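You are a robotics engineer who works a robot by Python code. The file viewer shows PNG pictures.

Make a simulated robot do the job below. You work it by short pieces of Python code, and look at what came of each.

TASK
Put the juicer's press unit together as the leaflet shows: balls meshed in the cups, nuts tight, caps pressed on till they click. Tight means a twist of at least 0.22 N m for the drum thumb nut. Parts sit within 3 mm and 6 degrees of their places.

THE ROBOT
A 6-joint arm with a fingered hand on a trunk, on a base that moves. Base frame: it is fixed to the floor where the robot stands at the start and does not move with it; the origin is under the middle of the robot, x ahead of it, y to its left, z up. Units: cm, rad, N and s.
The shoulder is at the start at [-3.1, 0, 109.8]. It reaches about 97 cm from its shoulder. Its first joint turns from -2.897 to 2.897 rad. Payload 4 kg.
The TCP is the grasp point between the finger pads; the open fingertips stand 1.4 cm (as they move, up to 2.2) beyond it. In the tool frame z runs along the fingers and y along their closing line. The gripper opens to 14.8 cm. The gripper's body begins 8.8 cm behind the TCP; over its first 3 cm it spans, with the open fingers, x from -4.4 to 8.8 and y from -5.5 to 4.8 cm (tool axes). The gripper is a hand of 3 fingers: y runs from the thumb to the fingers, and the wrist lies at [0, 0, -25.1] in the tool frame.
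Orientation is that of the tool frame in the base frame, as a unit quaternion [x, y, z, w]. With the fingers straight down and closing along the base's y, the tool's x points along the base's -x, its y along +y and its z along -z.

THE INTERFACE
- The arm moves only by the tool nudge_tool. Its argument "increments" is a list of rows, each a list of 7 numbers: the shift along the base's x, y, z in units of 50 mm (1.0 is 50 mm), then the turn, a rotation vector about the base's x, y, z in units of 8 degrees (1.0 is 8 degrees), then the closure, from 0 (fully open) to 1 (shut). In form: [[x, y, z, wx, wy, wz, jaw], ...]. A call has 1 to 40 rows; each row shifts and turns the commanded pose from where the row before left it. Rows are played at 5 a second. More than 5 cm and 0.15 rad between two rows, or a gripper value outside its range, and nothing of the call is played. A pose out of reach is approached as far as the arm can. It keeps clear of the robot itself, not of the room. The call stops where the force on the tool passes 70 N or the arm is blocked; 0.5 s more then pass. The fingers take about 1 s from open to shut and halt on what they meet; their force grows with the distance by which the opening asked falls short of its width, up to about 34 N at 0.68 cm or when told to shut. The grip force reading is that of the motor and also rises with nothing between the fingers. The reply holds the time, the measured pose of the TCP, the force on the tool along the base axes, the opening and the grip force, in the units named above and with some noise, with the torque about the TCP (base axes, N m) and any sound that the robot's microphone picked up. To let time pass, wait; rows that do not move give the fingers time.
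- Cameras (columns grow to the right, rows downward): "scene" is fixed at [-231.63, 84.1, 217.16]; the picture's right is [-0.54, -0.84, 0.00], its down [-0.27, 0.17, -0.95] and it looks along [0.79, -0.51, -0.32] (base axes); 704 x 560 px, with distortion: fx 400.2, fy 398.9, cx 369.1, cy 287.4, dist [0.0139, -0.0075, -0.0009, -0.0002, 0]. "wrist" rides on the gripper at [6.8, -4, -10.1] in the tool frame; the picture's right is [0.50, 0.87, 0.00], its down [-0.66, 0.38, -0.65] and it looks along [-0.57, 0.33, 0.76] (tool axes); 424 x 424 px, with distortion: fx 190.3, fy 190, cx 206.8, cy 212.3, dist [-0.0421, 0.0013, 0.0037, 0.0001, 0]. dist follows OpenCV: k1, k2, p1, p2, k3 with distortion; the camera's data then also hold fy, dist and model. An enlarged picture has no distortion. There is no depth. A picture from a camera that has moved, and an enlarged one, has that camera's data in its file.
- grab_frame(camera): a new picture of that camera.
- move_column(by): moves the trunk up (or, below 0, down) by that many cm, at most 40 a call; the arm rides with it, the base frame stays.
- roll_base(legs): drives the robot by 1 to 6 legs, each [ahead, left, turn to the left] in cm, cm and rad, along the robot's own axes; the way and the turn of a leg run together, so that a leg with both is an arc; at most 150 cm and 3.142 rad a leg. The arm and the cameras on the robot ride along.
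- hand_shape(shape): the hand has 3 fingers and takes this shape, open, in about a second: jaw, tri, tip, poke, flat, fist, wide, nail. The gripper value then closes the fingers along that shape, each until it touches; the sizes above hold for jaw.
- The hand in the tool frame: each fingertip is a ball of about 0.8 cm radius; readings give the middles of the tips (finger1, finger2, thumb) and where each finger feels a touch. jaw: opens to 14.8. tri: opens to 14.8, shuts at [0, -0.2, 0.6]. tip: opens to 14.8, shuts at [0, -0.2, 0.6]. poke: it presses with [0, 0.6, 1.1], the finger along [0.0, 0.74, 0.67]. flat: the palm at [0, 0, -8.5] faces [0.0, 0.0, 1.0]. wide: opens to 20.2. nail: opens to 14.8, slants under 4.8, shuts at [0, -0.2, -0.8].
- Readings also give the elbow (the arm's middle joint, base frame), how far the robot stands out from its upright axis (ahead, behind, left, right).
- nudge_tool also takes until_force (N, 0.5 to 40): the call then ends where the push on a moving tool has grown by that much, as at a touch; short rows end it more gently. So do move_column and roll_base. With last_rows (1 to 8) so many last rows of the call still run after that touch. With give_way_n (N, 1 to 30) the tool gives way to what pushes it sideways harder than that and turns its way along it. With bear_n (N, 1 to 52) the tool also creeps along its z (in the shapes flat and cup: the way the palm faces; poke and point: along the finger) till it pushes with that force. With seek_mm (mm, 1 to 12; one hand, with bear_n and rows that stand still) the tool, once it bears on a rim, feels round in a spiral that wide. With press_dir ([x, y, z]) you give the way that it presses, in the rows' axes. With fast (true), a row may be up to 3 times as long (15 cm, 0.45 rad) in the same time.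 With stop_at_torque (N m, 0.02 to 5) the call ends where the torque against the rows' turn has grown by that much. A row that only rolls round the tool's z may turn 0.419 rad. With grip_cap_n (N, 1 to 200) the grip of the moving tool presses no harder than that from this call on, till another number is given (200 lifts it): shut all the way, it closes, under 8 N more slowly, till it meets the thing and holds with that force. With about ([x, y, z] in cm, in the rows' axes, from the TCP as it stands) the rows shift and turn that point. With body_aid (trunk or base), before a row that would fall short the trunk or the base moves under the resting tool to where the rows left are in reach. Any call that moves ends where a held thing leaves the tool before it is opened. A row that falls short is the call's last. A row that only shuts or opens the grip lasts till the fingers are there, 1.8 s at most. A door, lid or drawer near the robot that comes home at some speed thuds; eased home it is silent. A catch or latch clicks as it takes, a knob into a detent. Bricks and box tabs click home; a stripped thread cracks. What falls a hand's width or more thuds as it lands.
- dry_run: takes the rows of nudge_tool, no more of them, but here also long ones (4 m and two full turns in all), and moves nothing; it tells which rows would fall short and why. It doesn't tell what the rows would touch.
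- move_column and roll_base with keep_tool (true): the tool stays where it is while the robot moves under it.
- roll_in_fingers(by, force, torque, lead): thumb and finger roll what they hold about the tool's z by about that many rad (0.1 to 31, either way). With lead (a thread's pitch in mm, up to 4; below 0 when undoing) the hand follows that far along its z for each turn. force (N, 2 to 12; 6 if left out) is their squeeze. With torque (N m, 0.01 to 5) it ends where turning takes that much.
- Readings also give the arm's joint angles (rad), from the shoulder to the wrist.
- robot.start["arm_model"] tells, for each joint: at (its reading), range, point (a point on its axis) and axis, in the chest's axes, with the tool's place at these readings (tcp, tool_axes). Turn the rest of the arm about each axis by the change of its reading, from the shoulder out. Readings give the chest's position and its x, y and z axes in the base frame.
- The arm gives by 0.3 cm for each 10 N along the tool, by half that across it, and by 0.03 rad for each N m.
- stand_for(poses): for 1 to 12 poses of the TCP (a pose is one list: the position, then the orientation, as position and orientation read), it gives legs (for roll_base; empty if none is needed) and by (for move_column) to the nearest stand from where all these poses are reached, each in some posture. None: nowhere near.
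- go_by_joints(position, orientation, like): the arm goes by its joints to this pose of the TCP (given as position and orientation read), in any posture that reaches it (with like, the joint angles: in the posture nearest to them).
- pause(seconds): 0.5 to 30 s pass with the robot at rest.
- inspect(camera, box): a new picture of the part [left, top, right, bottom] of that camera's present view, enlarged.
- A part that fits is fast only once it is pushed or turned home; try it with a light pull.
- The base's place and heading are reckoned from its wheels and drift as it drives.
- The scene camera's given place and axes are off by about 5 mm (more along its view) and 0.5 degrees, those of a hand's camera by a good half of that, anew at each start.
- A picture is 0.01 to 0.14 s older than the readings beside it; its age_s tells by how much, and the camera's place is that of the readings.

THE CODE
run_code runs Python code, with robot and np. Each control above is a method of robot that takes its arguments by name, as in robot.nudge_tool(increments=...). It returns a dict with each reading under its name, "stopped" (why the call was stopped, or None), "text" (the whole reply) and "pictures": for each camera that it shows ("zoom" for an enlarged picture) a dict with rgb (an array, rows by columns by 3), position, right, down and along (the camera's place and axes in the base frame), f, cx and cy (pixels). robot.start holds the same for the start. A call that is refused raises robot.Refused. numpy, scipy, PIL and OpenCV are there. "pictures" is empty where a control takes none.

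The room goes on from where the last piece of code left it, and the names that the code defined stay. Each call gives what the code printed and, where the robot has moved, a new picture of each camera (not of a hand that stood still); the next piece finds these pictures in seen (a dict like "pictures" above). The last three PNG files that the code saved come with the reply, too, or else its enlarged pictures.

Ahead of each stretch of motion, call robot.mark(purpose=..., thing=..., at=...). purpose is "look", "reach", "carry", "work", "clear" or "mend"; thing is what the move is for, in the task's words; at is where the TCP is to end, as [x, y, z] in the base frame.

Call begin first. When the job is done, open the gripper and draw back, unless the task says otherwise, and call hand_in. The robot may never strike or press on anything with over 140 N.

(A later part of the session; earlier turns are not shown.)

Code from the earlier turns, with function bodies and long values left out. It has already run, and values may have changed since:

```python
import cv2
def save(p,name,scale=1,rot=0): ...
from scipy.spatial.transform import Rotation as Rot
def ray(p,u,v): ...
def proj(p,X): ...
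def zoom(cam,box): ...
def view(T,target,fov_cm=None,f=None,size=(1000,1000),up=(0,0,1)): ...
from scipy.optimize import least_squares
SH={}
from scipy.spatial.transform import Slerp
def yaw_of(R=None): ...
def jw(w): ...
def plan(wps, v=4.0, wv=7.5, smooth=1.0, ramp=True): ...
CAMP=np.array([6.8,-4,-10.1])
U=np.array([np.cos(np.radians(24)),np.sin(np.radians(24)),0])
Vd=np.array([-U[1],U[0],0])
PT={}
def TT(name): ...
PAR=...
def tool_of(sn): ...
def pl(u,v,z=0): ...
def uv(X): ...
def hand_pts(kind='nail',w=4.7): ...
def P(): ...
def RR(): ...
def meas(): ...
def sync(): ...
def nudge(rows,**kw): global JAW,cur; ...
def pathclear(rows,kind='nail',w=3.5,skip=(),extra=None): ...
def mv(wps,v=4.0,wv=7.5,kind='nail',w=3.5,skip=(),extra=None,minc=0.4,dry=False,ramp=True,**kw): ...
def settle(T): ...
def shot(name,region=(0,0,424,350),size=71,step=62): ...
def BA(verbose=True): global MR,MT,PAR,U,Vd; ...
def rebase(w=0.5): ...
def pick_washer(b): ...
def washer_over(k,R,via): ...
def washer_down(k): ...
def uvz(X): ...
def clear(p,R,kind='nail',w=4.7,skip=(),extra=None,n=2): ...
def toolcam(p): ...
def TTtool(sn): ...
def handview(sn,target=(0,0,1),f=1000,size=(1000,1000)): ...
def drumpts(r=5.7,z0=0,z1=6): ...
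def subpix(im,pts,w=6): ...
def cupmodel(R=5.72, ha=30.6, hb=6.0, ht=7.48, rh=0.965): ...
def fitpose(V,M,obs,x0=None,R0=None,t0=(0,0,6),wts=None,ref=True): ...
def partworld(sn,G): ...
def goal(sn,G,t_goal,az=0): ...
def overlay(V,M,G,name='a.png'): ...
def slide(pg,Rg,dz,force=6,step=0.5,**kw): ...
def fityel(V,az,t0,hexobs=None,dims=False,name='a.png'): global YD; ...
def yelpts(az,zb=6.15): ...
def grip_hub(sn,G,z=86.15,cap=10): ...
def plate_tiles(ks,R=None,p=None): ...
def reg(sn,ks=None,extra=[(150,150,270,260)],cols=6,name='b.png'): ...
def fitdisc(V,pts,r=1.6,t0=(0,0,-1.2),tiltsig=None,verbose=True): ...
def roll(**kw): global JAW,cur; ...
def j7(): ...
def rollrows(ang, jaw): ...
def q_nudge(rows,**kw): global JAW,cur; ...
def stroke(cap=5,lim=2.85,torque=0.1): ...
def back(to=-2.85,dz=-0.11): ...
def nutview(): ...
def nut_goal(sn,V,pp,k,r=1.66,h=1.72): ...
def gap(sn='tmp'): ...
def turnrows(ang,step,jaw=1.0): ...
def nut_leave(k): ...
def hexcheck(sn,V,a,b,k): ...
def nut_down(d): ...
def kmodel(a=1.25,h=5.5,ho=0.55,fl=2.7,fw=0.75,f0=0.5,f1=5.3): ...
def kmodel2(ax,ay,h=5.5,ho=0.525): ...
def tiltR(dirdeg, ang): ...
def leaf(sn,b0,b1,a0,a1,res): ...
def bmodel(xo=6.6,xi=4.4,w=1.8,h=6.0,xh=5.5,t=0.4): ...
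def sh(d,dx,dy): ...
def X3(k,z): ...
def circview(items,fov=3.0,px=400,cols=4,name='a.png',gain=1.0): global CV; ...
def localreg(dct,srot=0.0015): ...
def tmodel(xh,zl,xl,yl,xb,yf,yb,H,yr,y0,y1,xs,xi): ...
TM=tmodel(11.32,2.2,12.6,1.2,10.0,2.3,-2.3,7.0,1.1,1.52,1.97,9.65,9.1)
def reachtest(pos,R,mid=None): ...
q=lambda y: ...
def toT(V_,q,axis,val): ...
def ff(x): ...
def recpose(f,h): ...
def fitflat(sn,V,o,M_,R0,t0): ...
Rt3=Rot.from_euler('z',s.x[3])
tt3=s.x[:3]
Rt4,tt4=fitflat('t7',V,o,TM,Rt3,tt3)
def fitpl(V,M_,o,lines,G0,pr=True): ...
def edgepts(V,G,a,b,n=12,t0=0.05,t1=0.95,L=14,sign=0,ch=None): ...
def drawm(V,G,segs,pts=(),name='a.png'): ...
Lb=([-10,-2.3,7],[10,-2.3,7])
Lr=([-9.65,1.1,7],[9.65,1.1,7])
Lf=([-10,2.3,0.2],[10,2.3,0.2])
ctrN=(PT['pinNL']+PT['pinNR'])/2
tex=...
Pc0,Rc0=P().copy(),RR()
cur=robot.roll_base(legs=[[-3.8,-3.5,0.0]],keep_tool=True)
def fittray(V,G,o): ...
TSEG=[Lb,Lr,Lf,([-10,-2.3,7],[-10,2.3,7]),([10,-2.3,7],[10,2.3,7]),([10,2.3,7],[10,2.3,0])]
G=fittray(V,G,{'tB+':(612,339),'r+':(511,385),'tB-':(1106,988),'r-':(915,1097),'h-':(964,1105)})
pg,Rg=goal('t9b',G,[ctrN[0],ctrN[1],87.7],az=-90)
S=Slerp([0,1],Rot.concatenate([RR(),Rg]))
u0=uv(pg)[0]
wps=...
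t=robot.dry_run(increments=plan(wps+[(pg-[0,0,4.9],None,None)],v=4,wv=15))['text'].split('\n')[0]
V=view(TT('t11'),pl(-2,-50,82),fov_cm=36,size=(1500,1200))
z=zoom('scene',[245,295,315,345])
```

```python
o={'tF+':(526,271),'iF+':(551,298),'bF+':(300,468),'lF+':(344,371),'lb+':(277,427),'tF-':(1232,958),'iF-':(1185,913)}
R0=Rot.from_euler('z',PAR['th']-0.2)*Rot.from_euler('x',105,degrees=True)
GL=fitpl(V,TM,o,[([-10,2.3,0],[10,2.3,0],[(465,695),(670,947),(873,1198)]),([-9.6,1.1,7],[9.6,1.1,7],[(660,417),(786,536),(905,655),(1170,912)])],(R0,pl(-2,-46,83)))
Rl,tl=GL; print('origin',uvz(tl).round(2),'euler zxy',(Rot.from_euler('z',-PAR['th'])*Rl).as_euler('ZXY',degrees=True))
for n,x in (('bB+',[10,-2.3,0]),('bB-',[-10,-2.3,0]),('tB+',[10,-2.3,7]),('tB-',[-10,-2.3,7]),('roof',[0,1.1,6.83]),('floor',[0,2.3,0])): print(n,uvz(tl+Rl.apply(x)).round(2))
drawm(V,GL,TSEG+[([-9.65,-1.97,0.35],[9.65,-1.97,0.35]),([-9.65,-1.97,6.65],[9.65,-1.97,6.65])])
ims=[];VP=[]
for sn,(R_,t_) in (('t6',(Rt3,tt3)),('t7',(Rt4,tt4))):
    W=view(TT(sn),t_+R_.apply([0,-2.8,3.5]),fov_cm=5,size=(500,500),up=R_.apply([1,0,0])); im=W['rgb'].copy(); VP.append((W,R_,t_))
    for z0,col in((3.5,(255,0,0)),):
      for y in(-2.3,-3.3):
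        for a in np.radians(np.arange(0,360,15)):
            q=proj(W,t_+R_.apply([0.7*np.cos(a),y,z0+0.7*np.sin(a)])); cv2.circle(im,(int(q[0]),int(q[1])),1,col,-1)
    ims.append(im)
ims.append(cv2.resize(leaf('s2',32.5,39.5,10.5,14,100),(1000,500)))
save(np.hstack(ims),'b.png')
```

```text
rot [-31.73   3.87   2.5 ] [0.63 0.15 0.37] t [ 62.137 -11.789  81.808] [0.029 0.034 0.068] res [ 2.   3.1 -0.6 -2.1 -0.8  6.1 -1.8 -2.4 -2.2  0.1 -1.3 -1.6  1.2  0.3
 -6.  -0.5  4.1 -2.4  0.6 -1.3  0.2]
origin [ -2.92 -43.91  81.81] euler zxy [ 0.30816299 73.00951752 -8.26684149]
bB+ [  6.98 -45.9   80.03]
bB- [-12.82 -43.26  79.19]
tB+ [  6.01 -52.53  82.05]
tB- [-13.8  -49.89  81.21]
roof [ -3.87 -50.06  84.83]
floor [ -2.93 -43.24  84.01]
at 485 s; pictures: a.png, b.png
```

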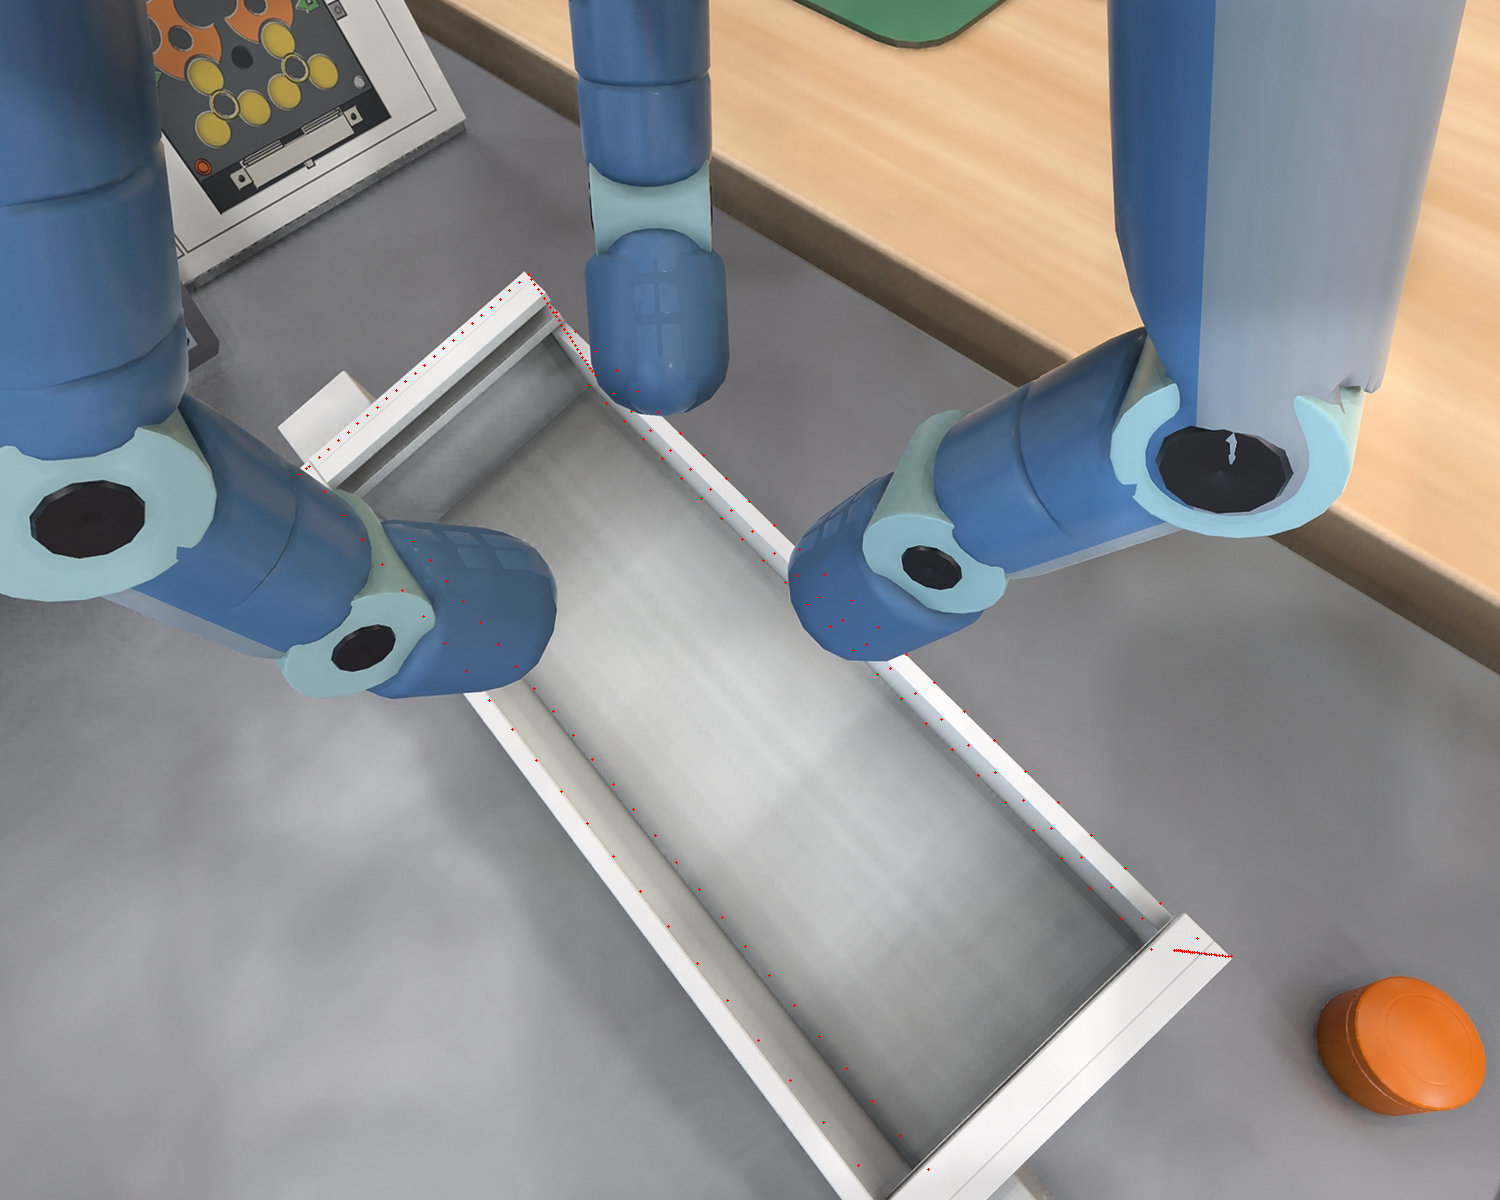

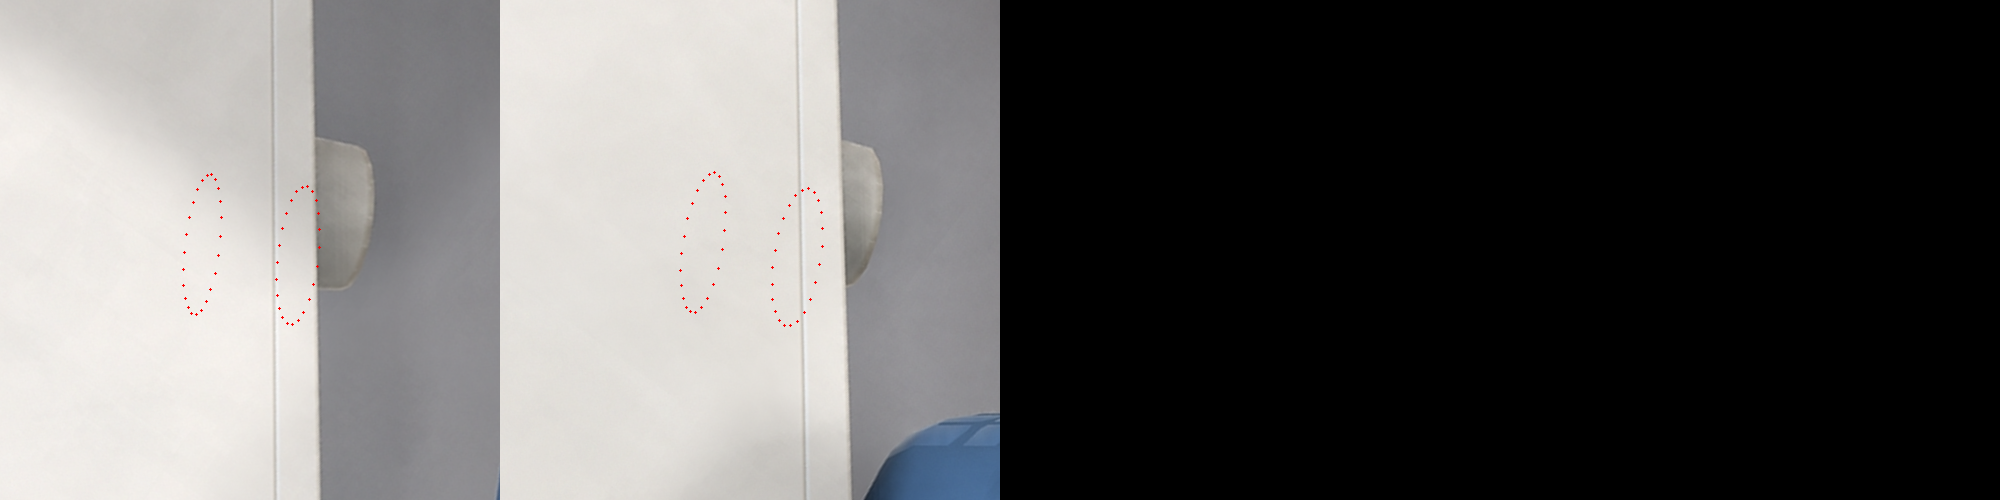

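```python
e1=np.array([np.cos(np.pi/6),np.sin(np.pi/6),0]); n1=np.array([np.sin(np.pi/6),-np.cos(np.pi/6),0])
def onfinger(V_,q,off):
    o_=V_['position']; d=ray(V_,*q); X=o_+d*(off-o_@n1)/(d@n1); return np.array([X@e1,X[2]]).round(2)
data=[('b4',handview('b4',(-1,2.5,1),f=900,size=(1000,1100)),(401,697),(216,569)),('t3',handview('t3',(0,0,2),f=520,size=(1600,900)),(683,470),(550,410)),('t8',handview('t8',(0,0,4),f=560,size=(1500,1300)),(554,658),(412,575)),('t7',handview('t7',(0,0,4),f=560,size=(1500,1300)),(511,673),(365,579)),('t5',handview('t5',(0,0,2),f=520,size=(1600,900)),(537,522),(408,422))]
for sn,V_,a,b in data:
    f=np.array(SH[sn]['r']['fingertips'][0]); print(sn,'ball',round(f@e1,2),f[2],'distal',onfinger(V_,a,0.85),'knuckle',onfinger(V_,b,1.0))
V_=data[0][1]
# inner silhouette of finger 1 in b4
for q in [(305,490),(340,515),(380,548),(412,567),(432,596),(490,604),(535,617),(560,660),(545,725),(510,748)]: print(q,onfinger(V_,q,0))
```

```text
b4 ball 1.29 0.4 distal [ 3.03 -0.87] knuckle [ 4.59 -4.  ]
t3 ball 1.89 0.31 distal [ 3.36 -0.83] knuckle [ 4.94 -4.02]
t8 ball 3.1 0.61 distal [ 4.73 -1.06] knuckle [ 5.68 -4.35]
t7 ball 4.18 0.55 distal [ 5.5 -1.2] knuckle [ 6.14 -4.57]
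t5 ball 5.0 0.64 distal [ 6.23 -1.29] knuckle [ 6.5  -4.76]
(305, 490) [ 3.57 -3.79]
(340, 515) [ 3.26 -3.31]
(380, 548) [ 2.88 -2.64]
(412, 567) [ 2.53 -2.18]
(432, 596) [ 2.32 -1.55]
(490, 604) [ 1.55 -1.06]
(535, 617) [ 0.89 -0.5 ]
(560, 660) [0.45 0.71]
(545, 725) [0.62 2.4 ]
(510, 748) [1.23 2.75]
at 485 s; pictures: none, as the robot has not moved
```

```python
def fitlying(V,o,lines,x0):
    def pose(x):
        R=Rot.from_euler('z',x[3])*Rot.from_euler('x',x[4]); return R,x[:3]-R.apply([0,-2.3,0])
    def f(x):
        R,t=pose(x); e=[]
        for k,q in o.items(): e+=list(proj(V,R.apply(TM[k])+t)-q)
        for a,b,qs in lines:
            A=proj(V,R.apply(a)+t);B=proj(V,R.apply(b)+t); n=np.array([-(B-A)[1],(B-A)[0]]); n/=np.linalg.norm(n); e+=[(np.array(q)-A)@n for q in qs]
        return np.r_[e,(x[2]-79.87)/0.03]
    s=least_squares(f,x0); print('edge',uvz(s.x[:3]).round(2),'az',np.degrees(s.x[3]-PAR['th']).round(2),'tilt',np.degrees(s.x[4]).round(2),s.fun.round(1)); return pose(s.x),s.x
o={'tF+':(526,271),'bF+':(300,468),'lF+':(344,371),'lb+':(277,427),'tF-':(1232,958)}
(Rl,tl),xl=fitlying(V,o,[([-10,2.3,0],[10,2.3,0],[(465,695),(670,947),(873,1198)]),([-9.6,1.1,7],[9.6,1.1,7],[(660,417),(786,536),(905,655),(1170,912)])],[*pl(-2.9,-44.6,79.9),PAR['th']-0.14,1.3])
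# tool axes in the tray frame for the roof pinch: z_tool=-y, finger1 toward -z
def toolR(zt,f1):
    zt=np.array(zt,float);f1=np.array(f1,float); g=np.cross(zt,f1); c,s_=np.cos(np.pi/6),np.sin(np.pi/6)
    return Rot.from_matrix(np.stack([c*f1-s_*g,s_*f1+c*g,zt],1))
RP=toolR([0,-1,0],[0,0,-1]); print(yaw_of(Rl*RP))
def chain(r): 
    rs=[1.3,3.1,4.2,5.0,8.2]; return [(4,-8.7,1.1),(np.interp(r,rs,[4.6,5.65,6.15,6.5,7.0]),np.interp(r,rs,[-4.0,-4.35,-4.57,-4.76,-4.9]),1.1),(np.interp(r,rs,[3.0,4.65,5.5,6.2,7.9]),np.interp(r,rs,[-0.87,-1.06,-1.2,-1.29,-1.6]),0.88),(r,0.55,0.8)]
def fpts(r):
    pts=[]
    for a in(30,150,270):
        e=np.array([np.cos(np.radians(a)),np.sin(np.radians(a)),0]); ch=chain(r)
        for p_,q_ in zip(ch[:-1],ch[1:]):
            for t in np.linspace(0,1,8):
                rr,z,R_=(1-t)*np.array(p_)+t*np.array(q_); pts.append([*(e*rr+[0,0,z]),R_])
    return np.vstack([pts,hand_pts('jaw',3)[-27:]])
TB={'roof':([-10,-2.3,6.65],[10,1.1,7]),'back':([-10,-2.3,0],[10,-1.97,7]),'floor':([-10,-2.3,0],[10,2.3,0.35]),'spout':([-.65,-3.55,3.8],[.65,-2.3,5.1]),'e+':([9.1,-2.3,0],[10,2.3,7]),'e-':([-10,-2.3,0],[-9.1,2.3,7])}
def tclear(p,R,r,Gw):
    H=fpts(r); W=np.array(p)+R.apply(H[:,:3]); X=Gw[0].inv().apply(W-Gw[1]); out={}
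    for k,(a,b) in TB.items():
        d=np.maximum(np.array(a)-X,X-np.array(b)); out[k]=round(float((np.linalg.norm(np.maximum(d,0),axis=1)+np.minimum(d.max(1),0)-H[:,3]).min()),2)
    out['table']=round(float((W[:,2]-H[:,3]).min()-79.9),2); return out
gp=tl+Rl.apply([0,0.0,7.15]); print(tclear(gp,Rl*RP,3.0,(Rl,tl)),tclear(gp,Rl*RP,1.3,(Rl,tl)))
hv=tl+Rl.apply([0,4.0,7.15])
robot.mark(purpose='mend',thing='white tray',at=gp.tolist())
mv([(hv,Rl*RP,jw(4.6))],v=2,wv=5,kind='jaw',w=4.6,until_force=6)
shot('t12')
V=view(TT('t12'),tl+Rl.apply([-1.5,0,3.5]),f=620,size=(1500,1300)); drawm(V,(Rl,tl),TSEG+[([-9.65,-1.97,0.35],[9.65,-1.97,0.35]),([-9.65,-1.97,6.65],[9.65,-1.97,6.65])])
```

```text
edge [ -2.96 -44.39  79.92] az -8.28 tilt 74.57 [ 3.4  5.9 -1.1  3.4  1.6  1.   0.6  1.9  1.9 -9.8 -4.5  4.5 12.6 -1.6
 -0.  -3.3 -4.9  1.8]
-45.71628349952075
{'roof': 0.85, 'back': 0.62, 'floor': 0.76, 'spout': 0.95, 'e+': 4.38, 'e-': 4.38, 'table': 2.02} {'roof': -0.0, 'back': 0.62, 'floor': 1.66, 'spout': 1.1, 'e+': 4.82, 'e-': 4.82, 'table': 2.47}
clear [(10.84, 'cap2', [63.7, -17.3, 87.9]), (12.49, 'cap1', [63.7, -17.3, 87.9]), (15.94, 'sieve', [63.7, -17.3, 87.9])] rows 5
t 487.5 p [63.63, -17.21, 87.88] yaw -45.6 tilt [ 0.068 -0.253] F [0.5, 0.0, 0.5] T [-0.02, 0.0, -0.01] w 4.5 g 0.1  
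    joints allow a turn about the tool's z of: [3.84, -2.094]
    meas-cmd [-0.03  0.07 -0.02] [0.23 0.16 0.1 ]
at 487 s; pictures: scene, wrist, a.png
```

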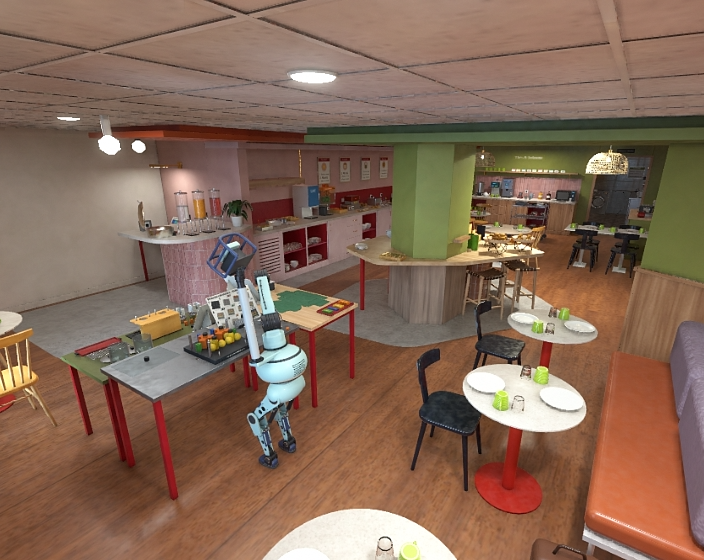

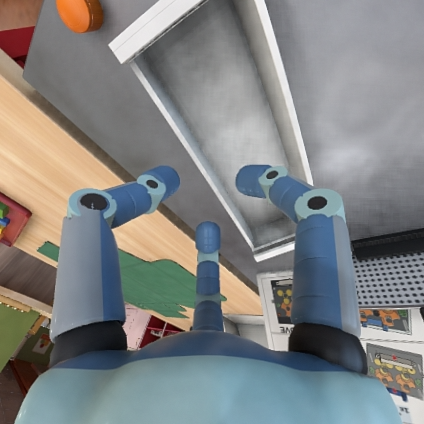

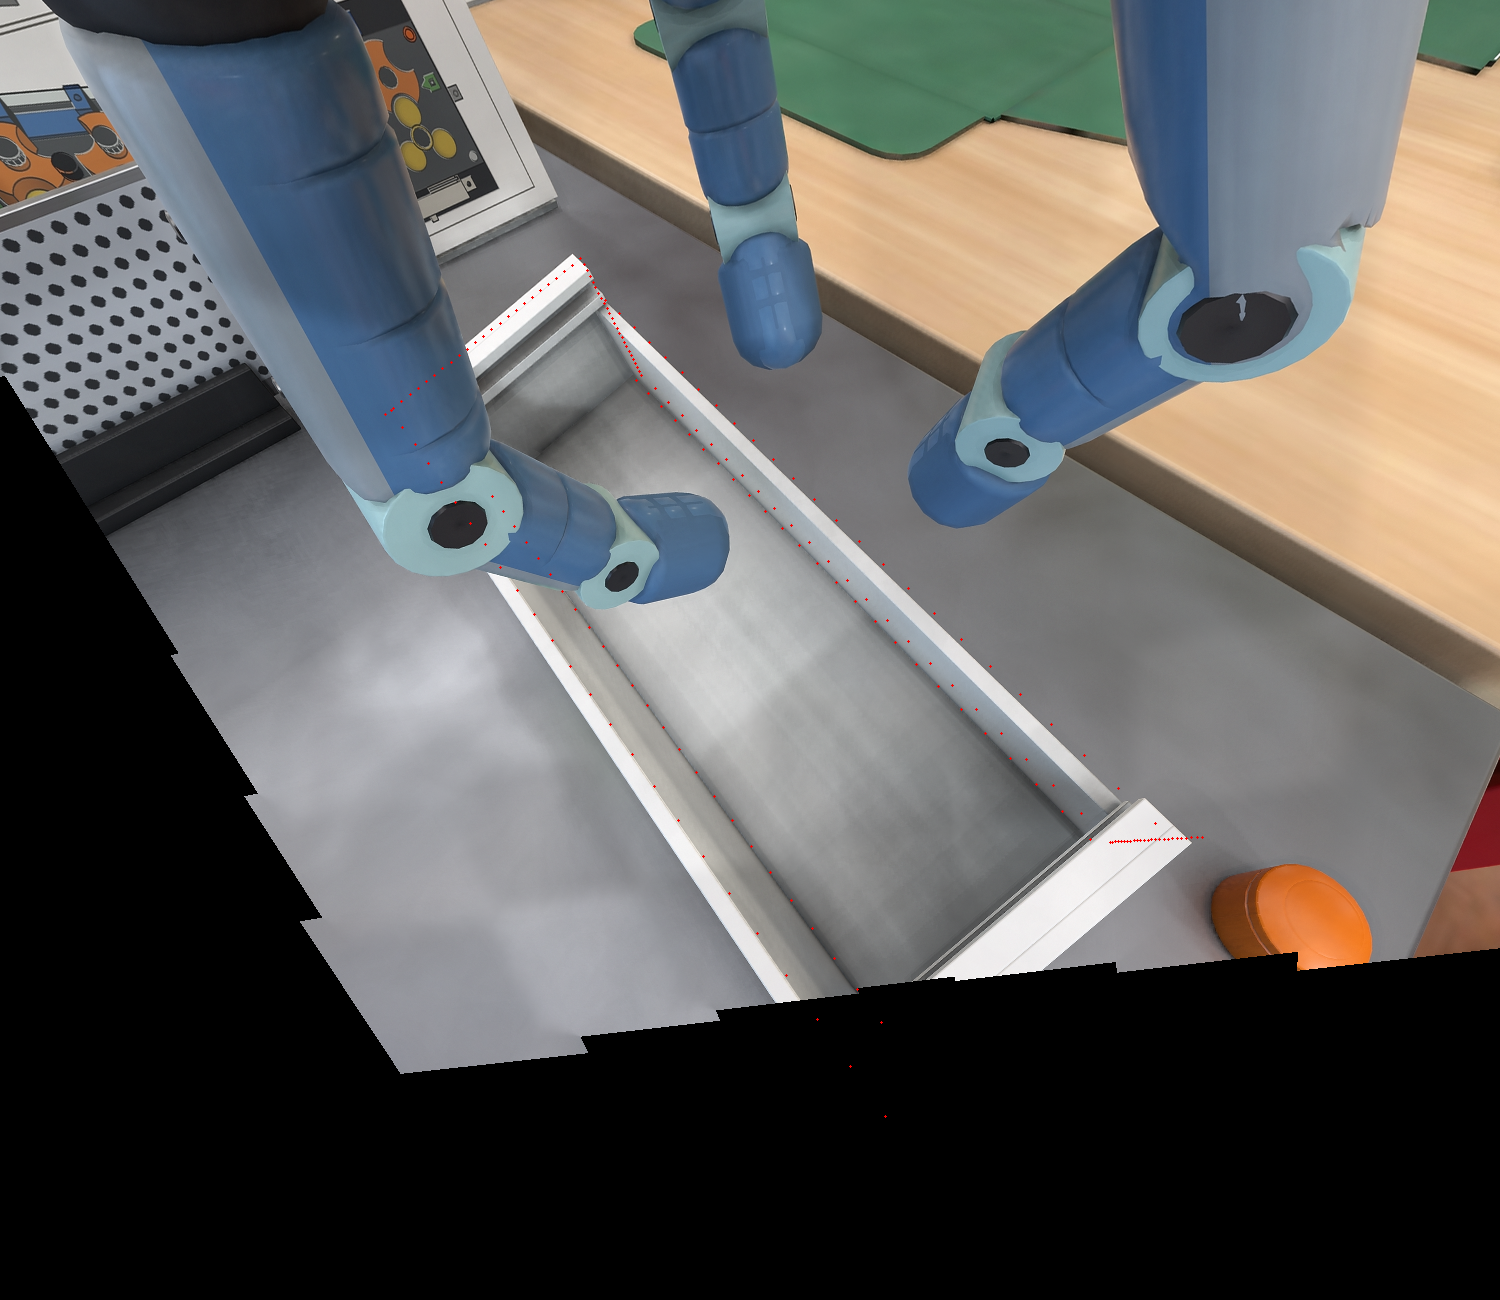

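```python
o={'tF+':(573,254),'tF-':(1192,842)}
(Rl,tl),xl=fitlying(V,o,[([-10,2.3,0],[10,2.3,0],[(487,573),(776,1001)]),([-9.6,1.1,7],[9.6,1.1,7],[(606,304),(1120,801)]),([-9.6,-1.97,0.35],[9.6,-1.97,0.35],[(575,610),(857,990)]),([-10,2.3,0],[-10,2.3,7],[(1045,969)])],xl)
p,M=tool_of('t12'); gp=tl+Rl.apply([0,0.0,7.15])+(P()-p)
mv([(gp,Rl*RP,jw(4.2))],v=1.4,kind='jaw',w=4.6,until_force=4)
nudge([[0,0,0,0,0,0,1.0]]*2,grip_cap_n=20)
print(cur['fingertips'],cur.get('touch'))
shot('t13')
p,M=tool_of('t13'); Gp=(Rot.from_matrix(M).inv()*Rl,M.T@(tl-p))
TSEG2=TSEG+[([-9.65,-1.97,0.35],[9.65,-1.97,0.35]),([-9.65,-1.97,6.65],[9.65,-1.97,6.65])]
V=handview('t13',(0,0,1),f=520,size=(1400,1300)); drawm(V,Gp,TSEG2)
for f in cur['fingertips']+cur.get('touch',[]): print(Gp[0].inv().apply(np.array(f)-Gp[1]).round(2))
```

```text
edge [ -2.87 -44.41  79.84] az -8.52 tilt 72.42 [-0.9  1.1  0.7  0.1  0.2  0.1 -0.6 -1.4 -1.1  2.   0.6 -0.9]
clear [(9.42, 'cap2', [64.0, -18.3, 84.3]), (11.2, 'cap1', [64.0, -18.3, 84.3]), (15.48, 'sieve', [64.0, -18.2, 84.5])] rows 4
t 489.5 p [64.08, -18.28, 84.33] yaw -45.9 tilt [ 0.08  -0.289] F [-0.2, -0.2, 0.1] T [-0.01, 0.0, -0.02] w 4.31 g 0.1  
    joints allow a turn about the tool's z of: [3.84, -2.094]
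    meas-cmd [0.09 0.   0.04] [ 0.12 -0.01  0.34]
t 492.1 p [64.08, -18.29, 84.3] yaw -45.9 tilt [ 0.08  -0.289] F [-0.5, -0.1, 0.6] T [0.03, 0.06, 0.0] w 0.09 g 13.7  
    mean force: [-0.22, 0.17, 0.1]
    touch: [[0.47, 0.33, 0.6], -, -]
    joints allow a turn about the tool's z of: [3.84, -2.094]
    meas-cmd [ 0.09 -0.01  0.01] [ 0.12 -0.01  0.34]
[[0.98, 0.56, 0.54], [-0.66, 0.32, 0.5], [-0.05, -0.64, 0.46]] [[0.47, 0.33, 0.6], None, None]
[-0.18 -0.49  6.2 ]
[ 0.45 -0.45  7.74]
[-0.69 -0.41  7.7 ]
[-0.12 -0.55  6.76]
Traceback (most recent call last):
  File "code178", line 11, in <module>
    for f in cur['fingertips']+cur.get('touch',[]): print(Gp[0].inv().apply(np.array(f)-Gp[1]).round(2))
                                                                            ~~~~~~~~~~~^~~~~~
TypeError: unsupported operand type(s) for -: 'NoneType' and 'float'
at 492 s; pictures: scene, wrist, a.png
```

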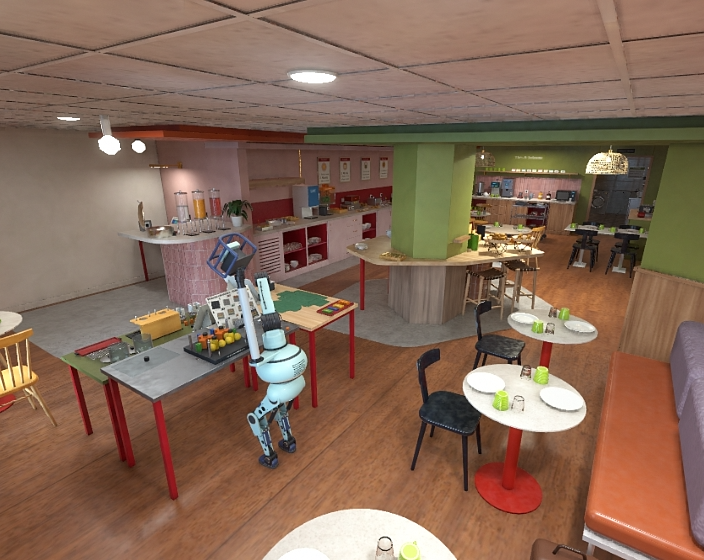

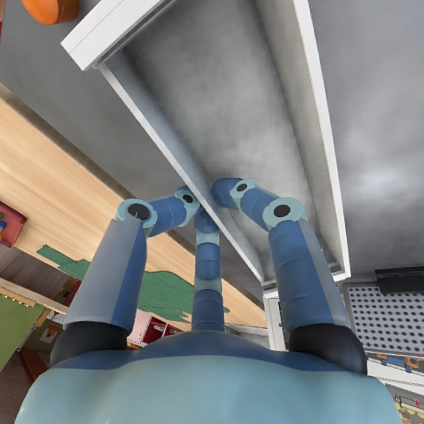

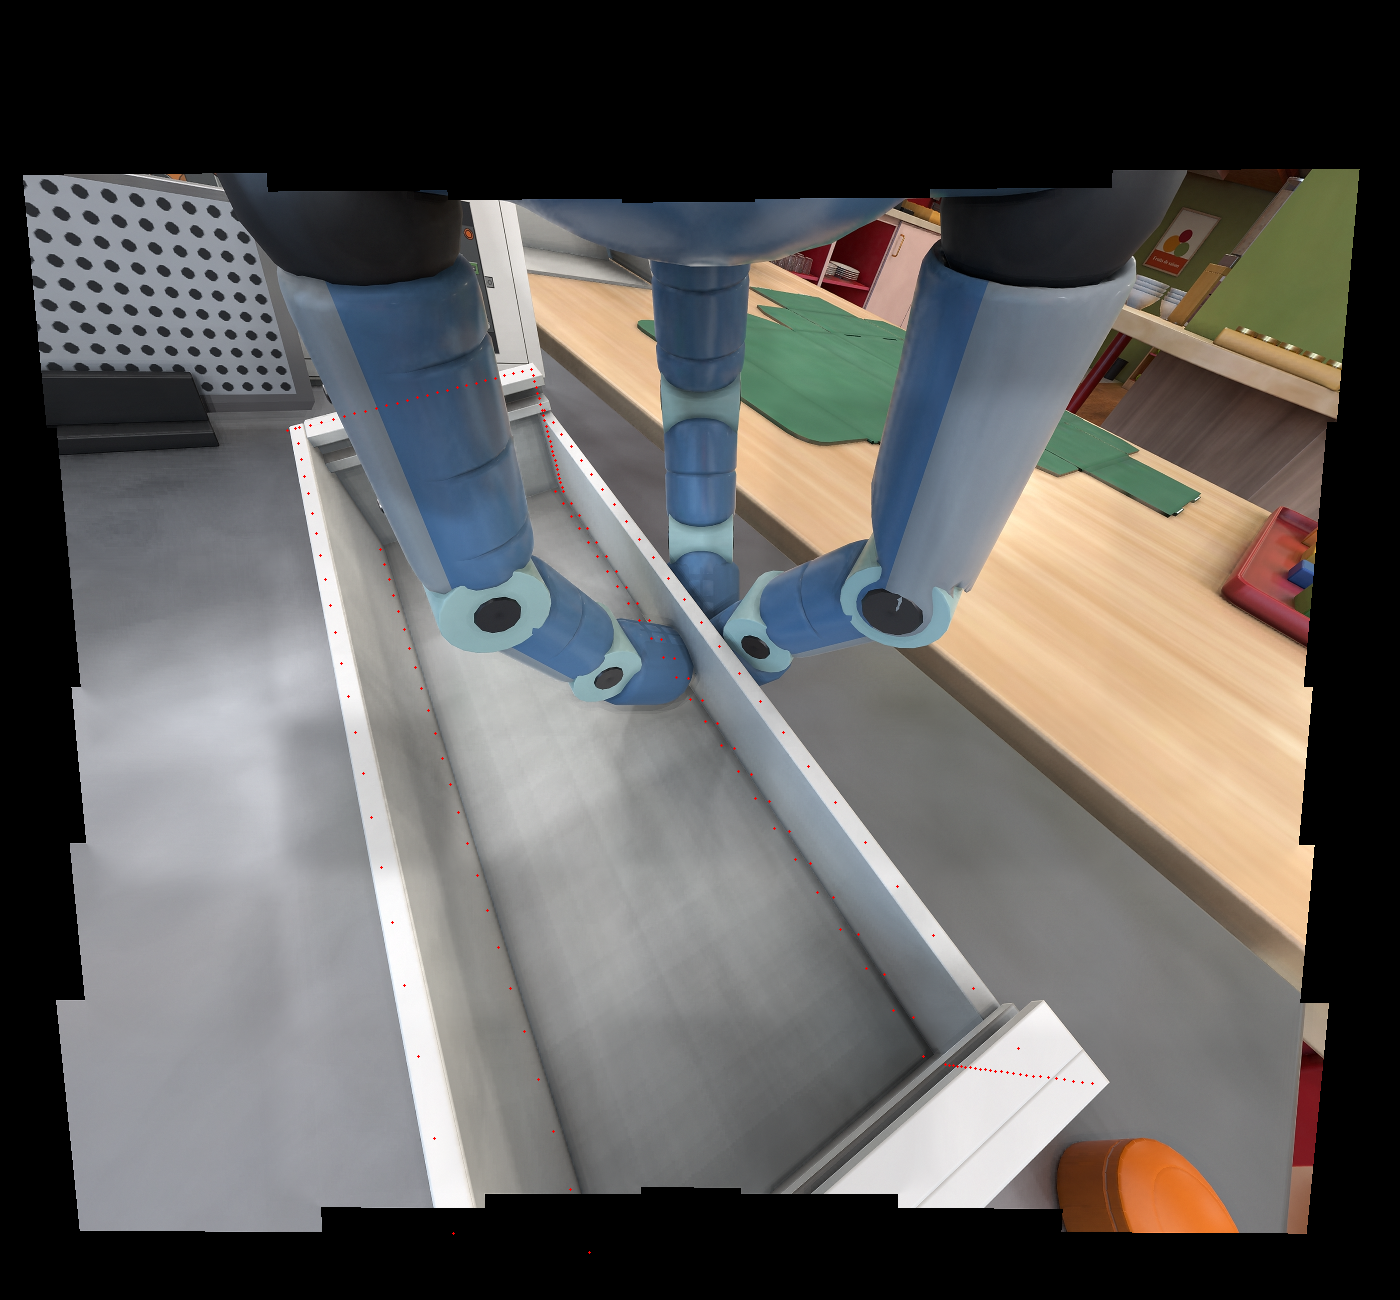

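```python
Gp=(Gp[0],Gp[1]+Gp[0].apply([0,0,0.15])); p,M=tool_of('t13'); Rw0=Rot.from_matrix(M)*Gp[0]; tw0=p+M@Gp[1]; e0=tw0+Rw0.apply([0,-2.3,0]); off=P()-p; dRc=RR()*Rot.from_matrix(M).inv()
def standpose(f,h):
    R=Rot.from_euler('z',xl[3]+f*np.radians(5))*Rot.from_euler('x',xl[4]+f*(np.radians(17)-xl[4])); e=e0+f*(-3.5*Vd+0.6*U); e[2]=79.85+h
    t=e-R.apply([0,-2.3,0]); Rt_=R*Gp[0].inv(); return t-Rt_.apply(Gp[1])+off,dRc*Rt_,None
W1=[standpose(0.08,0.3),standpose(0.25,0.35),standpose(0.5,0.35)]; W2=[standpose(0.75,0.3),standpose(1,0.1)]
mv(W1+W2,v=0.7,wv=3,kind='jaw',w=1,dry=True); pe,Re,_=W2[-1]; print(uvz(pe),'wrist',uvz(pe+Re.apply([0,0,-25.1])),'cam',uvz(pe+Re.apply(CAMP)))
mv(W1,v=0.7,wv=3,kind='jaw',w=1)
print(cur['fingertips'],cur.get('touch'),cur['joint angles'])
shot('t14')
V=handview('t14',(0,0,1),f=520,size=(1400,1300)); drawm(V,Gp,TSEG2)
```

```text
clear [(5.12, 'cap1', [64.3, -15.2, 87.5]), (10.86, 'cap2', [64.0, -18.3, 84.4]), (12.82, 'sieveh', [64.3, -15.2, 87.5])] rows 20
every row is in reach
[ -2.29 -47.9   87.49] wrist [ -0.7  -23.95  94.83] cam [ -8.45 -36.69  86.78]
clear [(10.77, 'cap1', [64.4, -17.1, 86.9]), (10.86, 'cap2', [64.0, -18.3, 84.4]), (14.25, 'sieveh', [64.4, -17.1, 86.9])] rows 11
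t 494.7 p [64.31, -17.05, 86.91] yaw -50.4 tilt [ 0.215 -0.679] F [0.4, 0.1, -0.8] T [-0.03, -0.01, 0.0] w 0.1 g 19.7  
    touch: [[0.45, 0.29, 0.59], -, -]
    joints allow a turn about the tool's z of: [2.793, -3.142]
    meas-cmd [-0.09  0.02 -0.04] [-0.07 -0.27  0.15]
[[0.98, 0.56, 0.54], [-0.44, 0.27, 0.52], [0.05, -0.43, 0.46]] [[0.45, 0.29, 0.59], None, None] [0.487, 0.719, 0.0, 1.714, -1.276, 0.693, 0.19]
at 495 s; pictures: scene, wrist, a.png
```

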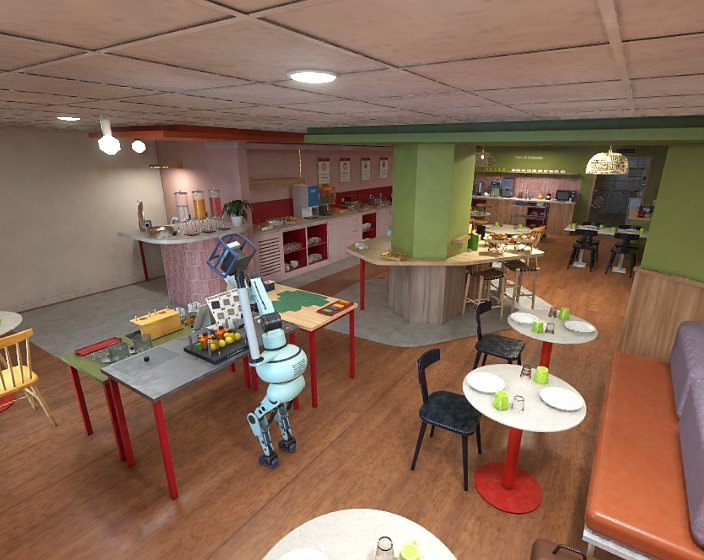

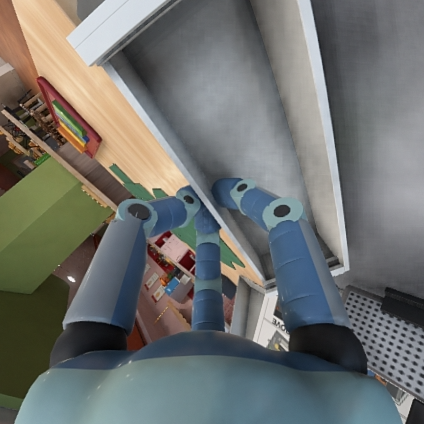

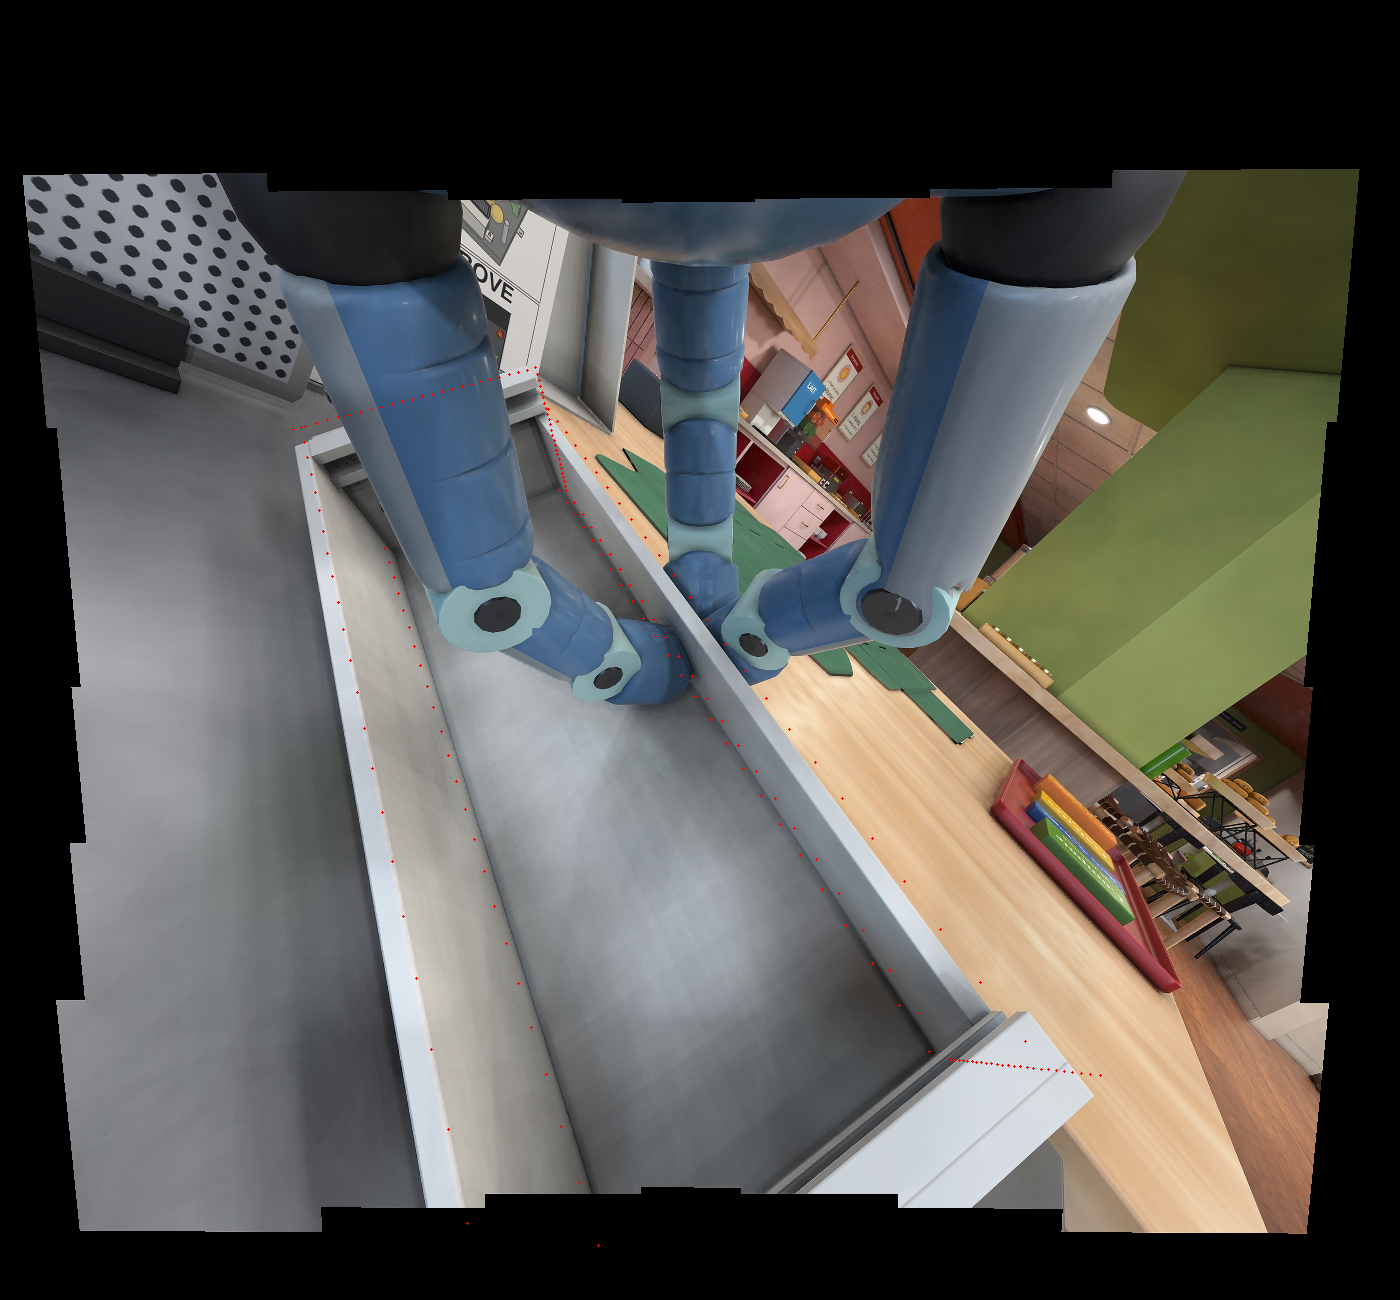

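```python
o={'tF+':(533,372),'bF+':(295,446),'tF-':(1094,1095)}
Gp=fitpl(V,TM,o,[([-10,2.3,0],[10,2.3,0],[(358,790),(426,1205)]),([-9.6,1.1,7],[9.6,1.1,7],[(590,478),(988,1010)]),([-9.6,-1.97,0.35],[9.6,-1.97,0.35],[(452,752),(592,1190)]),([-10,2.3,0],[-10,2.3,7],[(973,1207)]),([-9.6,-1.97,6.65],[9.6,-1.97,6.65],[(800,862),(930,1052)])],Gp)
p,M=tool_of('t14'); Rw0=Rot.from_matrix(M)*Gp[0]; tw0=p+M@Gp[1]; e0=tw0+Rw0.apply([0,-2.3,0]); off=P()-p; dRc=RR()*Rot.from_matrix(M).inv()
print('edge',uvz(e0),(Rot.from_euler('z',-PAR['th'])*Rw0).as_euler('ZYX',degrees=True))
for f in cur['fingertips']: print(Gp[0].inv().apply(np.array(f)-Gp[1]).round(2))
Rend=Rot.from_euler('z',PAR['th']+np.radians(-3))*Rot.from_euler('x',np.radians(13)); S=Slerp([0,1],Rot.concatenate([Rw0,Rend]))
def standpose2(f,h):
    R=S(f); e=e0+f*(-1.7*Vd+0.3*U); e[2]=79.85+h
    t=e-R.apply([0,-2.3,0]); Rt_=R*Gp[0].inv(); return t-Rt_.apply(Gp[1])+off,dRc*Rt_,None
W2=[standpose2(0.5,0.3),standpose2(0.85,0.2),standpose2(1,0.0)]
pe,Re,_=W2[-1]; print(uvz(pe),'wrist',uvz(pe+Re.apply([0,0,-25.1])),'cam',uvz(pe+Re.apply(CAMP)))
mv(W2,v=0.7,wv=3,kind='jaw',w=1)
print(cur['fingertips'],cur.get('touch'),cur['joint angles'])
shot('t15')
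V=handview('t15',(0,0,1),f=520,size=(1400,1300)); drawm(V,Gp,TSEG2)
```

```text
rot [-3.51 -0.16 -0.47] [0.39 0.13 0.2 ] t [6.215 3.785 0.481] [0.024 0.017 0.037] res [-3.3 -0.2  1.2  1.6 -1.1  0.4  1.5 -3.4 -2.8  0.  -0.1  5.9 -0.3 -4.2
 -0.4]
edge [ -2.61 -46.62  79.79] [-6.87258473  0.1308289  40.87885621]
[-0.11 -0.46  6.13]
[ 0.36 -0.52  7.5 ]
[-0.49 -0.47  7.44]
[ -2.28 -47.75  87.61] wrist [ -1.27 -23.74  94.88] cam [ -8.72 -36.69  86.87]
clear [(5.11, 'cap1', [64.3, -15.1, 87.6]), (12.78, 'cap2', [64.4, -17.0, 87.0]), (13.1, 'sieveh', [64.3, -15.1, 87.6])] rows 11
t 497.1 p [64.16, -15.0, 87.59] yaw -59.2 tilt [ 0.342 -0.894] F [-0.6, -0.1, -0.5] T [-0.03, -0.03, 0.01] w 0.1 g 19.8  
    touch: [[0.55, 0.32, 0.53], -, -]
    joints allow a turn about the tool's z of: [2.269, -3.665]
    meas-cmd [-0.1   0.05 -0.02] [-0.07  0.34 -0.03]
[[0.98, 0.56, 0.54], [-0.44, 0.27, 0.52], [0.05, -0.43, 0.46]] [[0.55, 0.32, 0.53], None, None] [0.333, 0.878, 0.0, 1.77, -1.723, 1.15, 0.682]
at 497 s; pictures: scene, wrist, a.png
```

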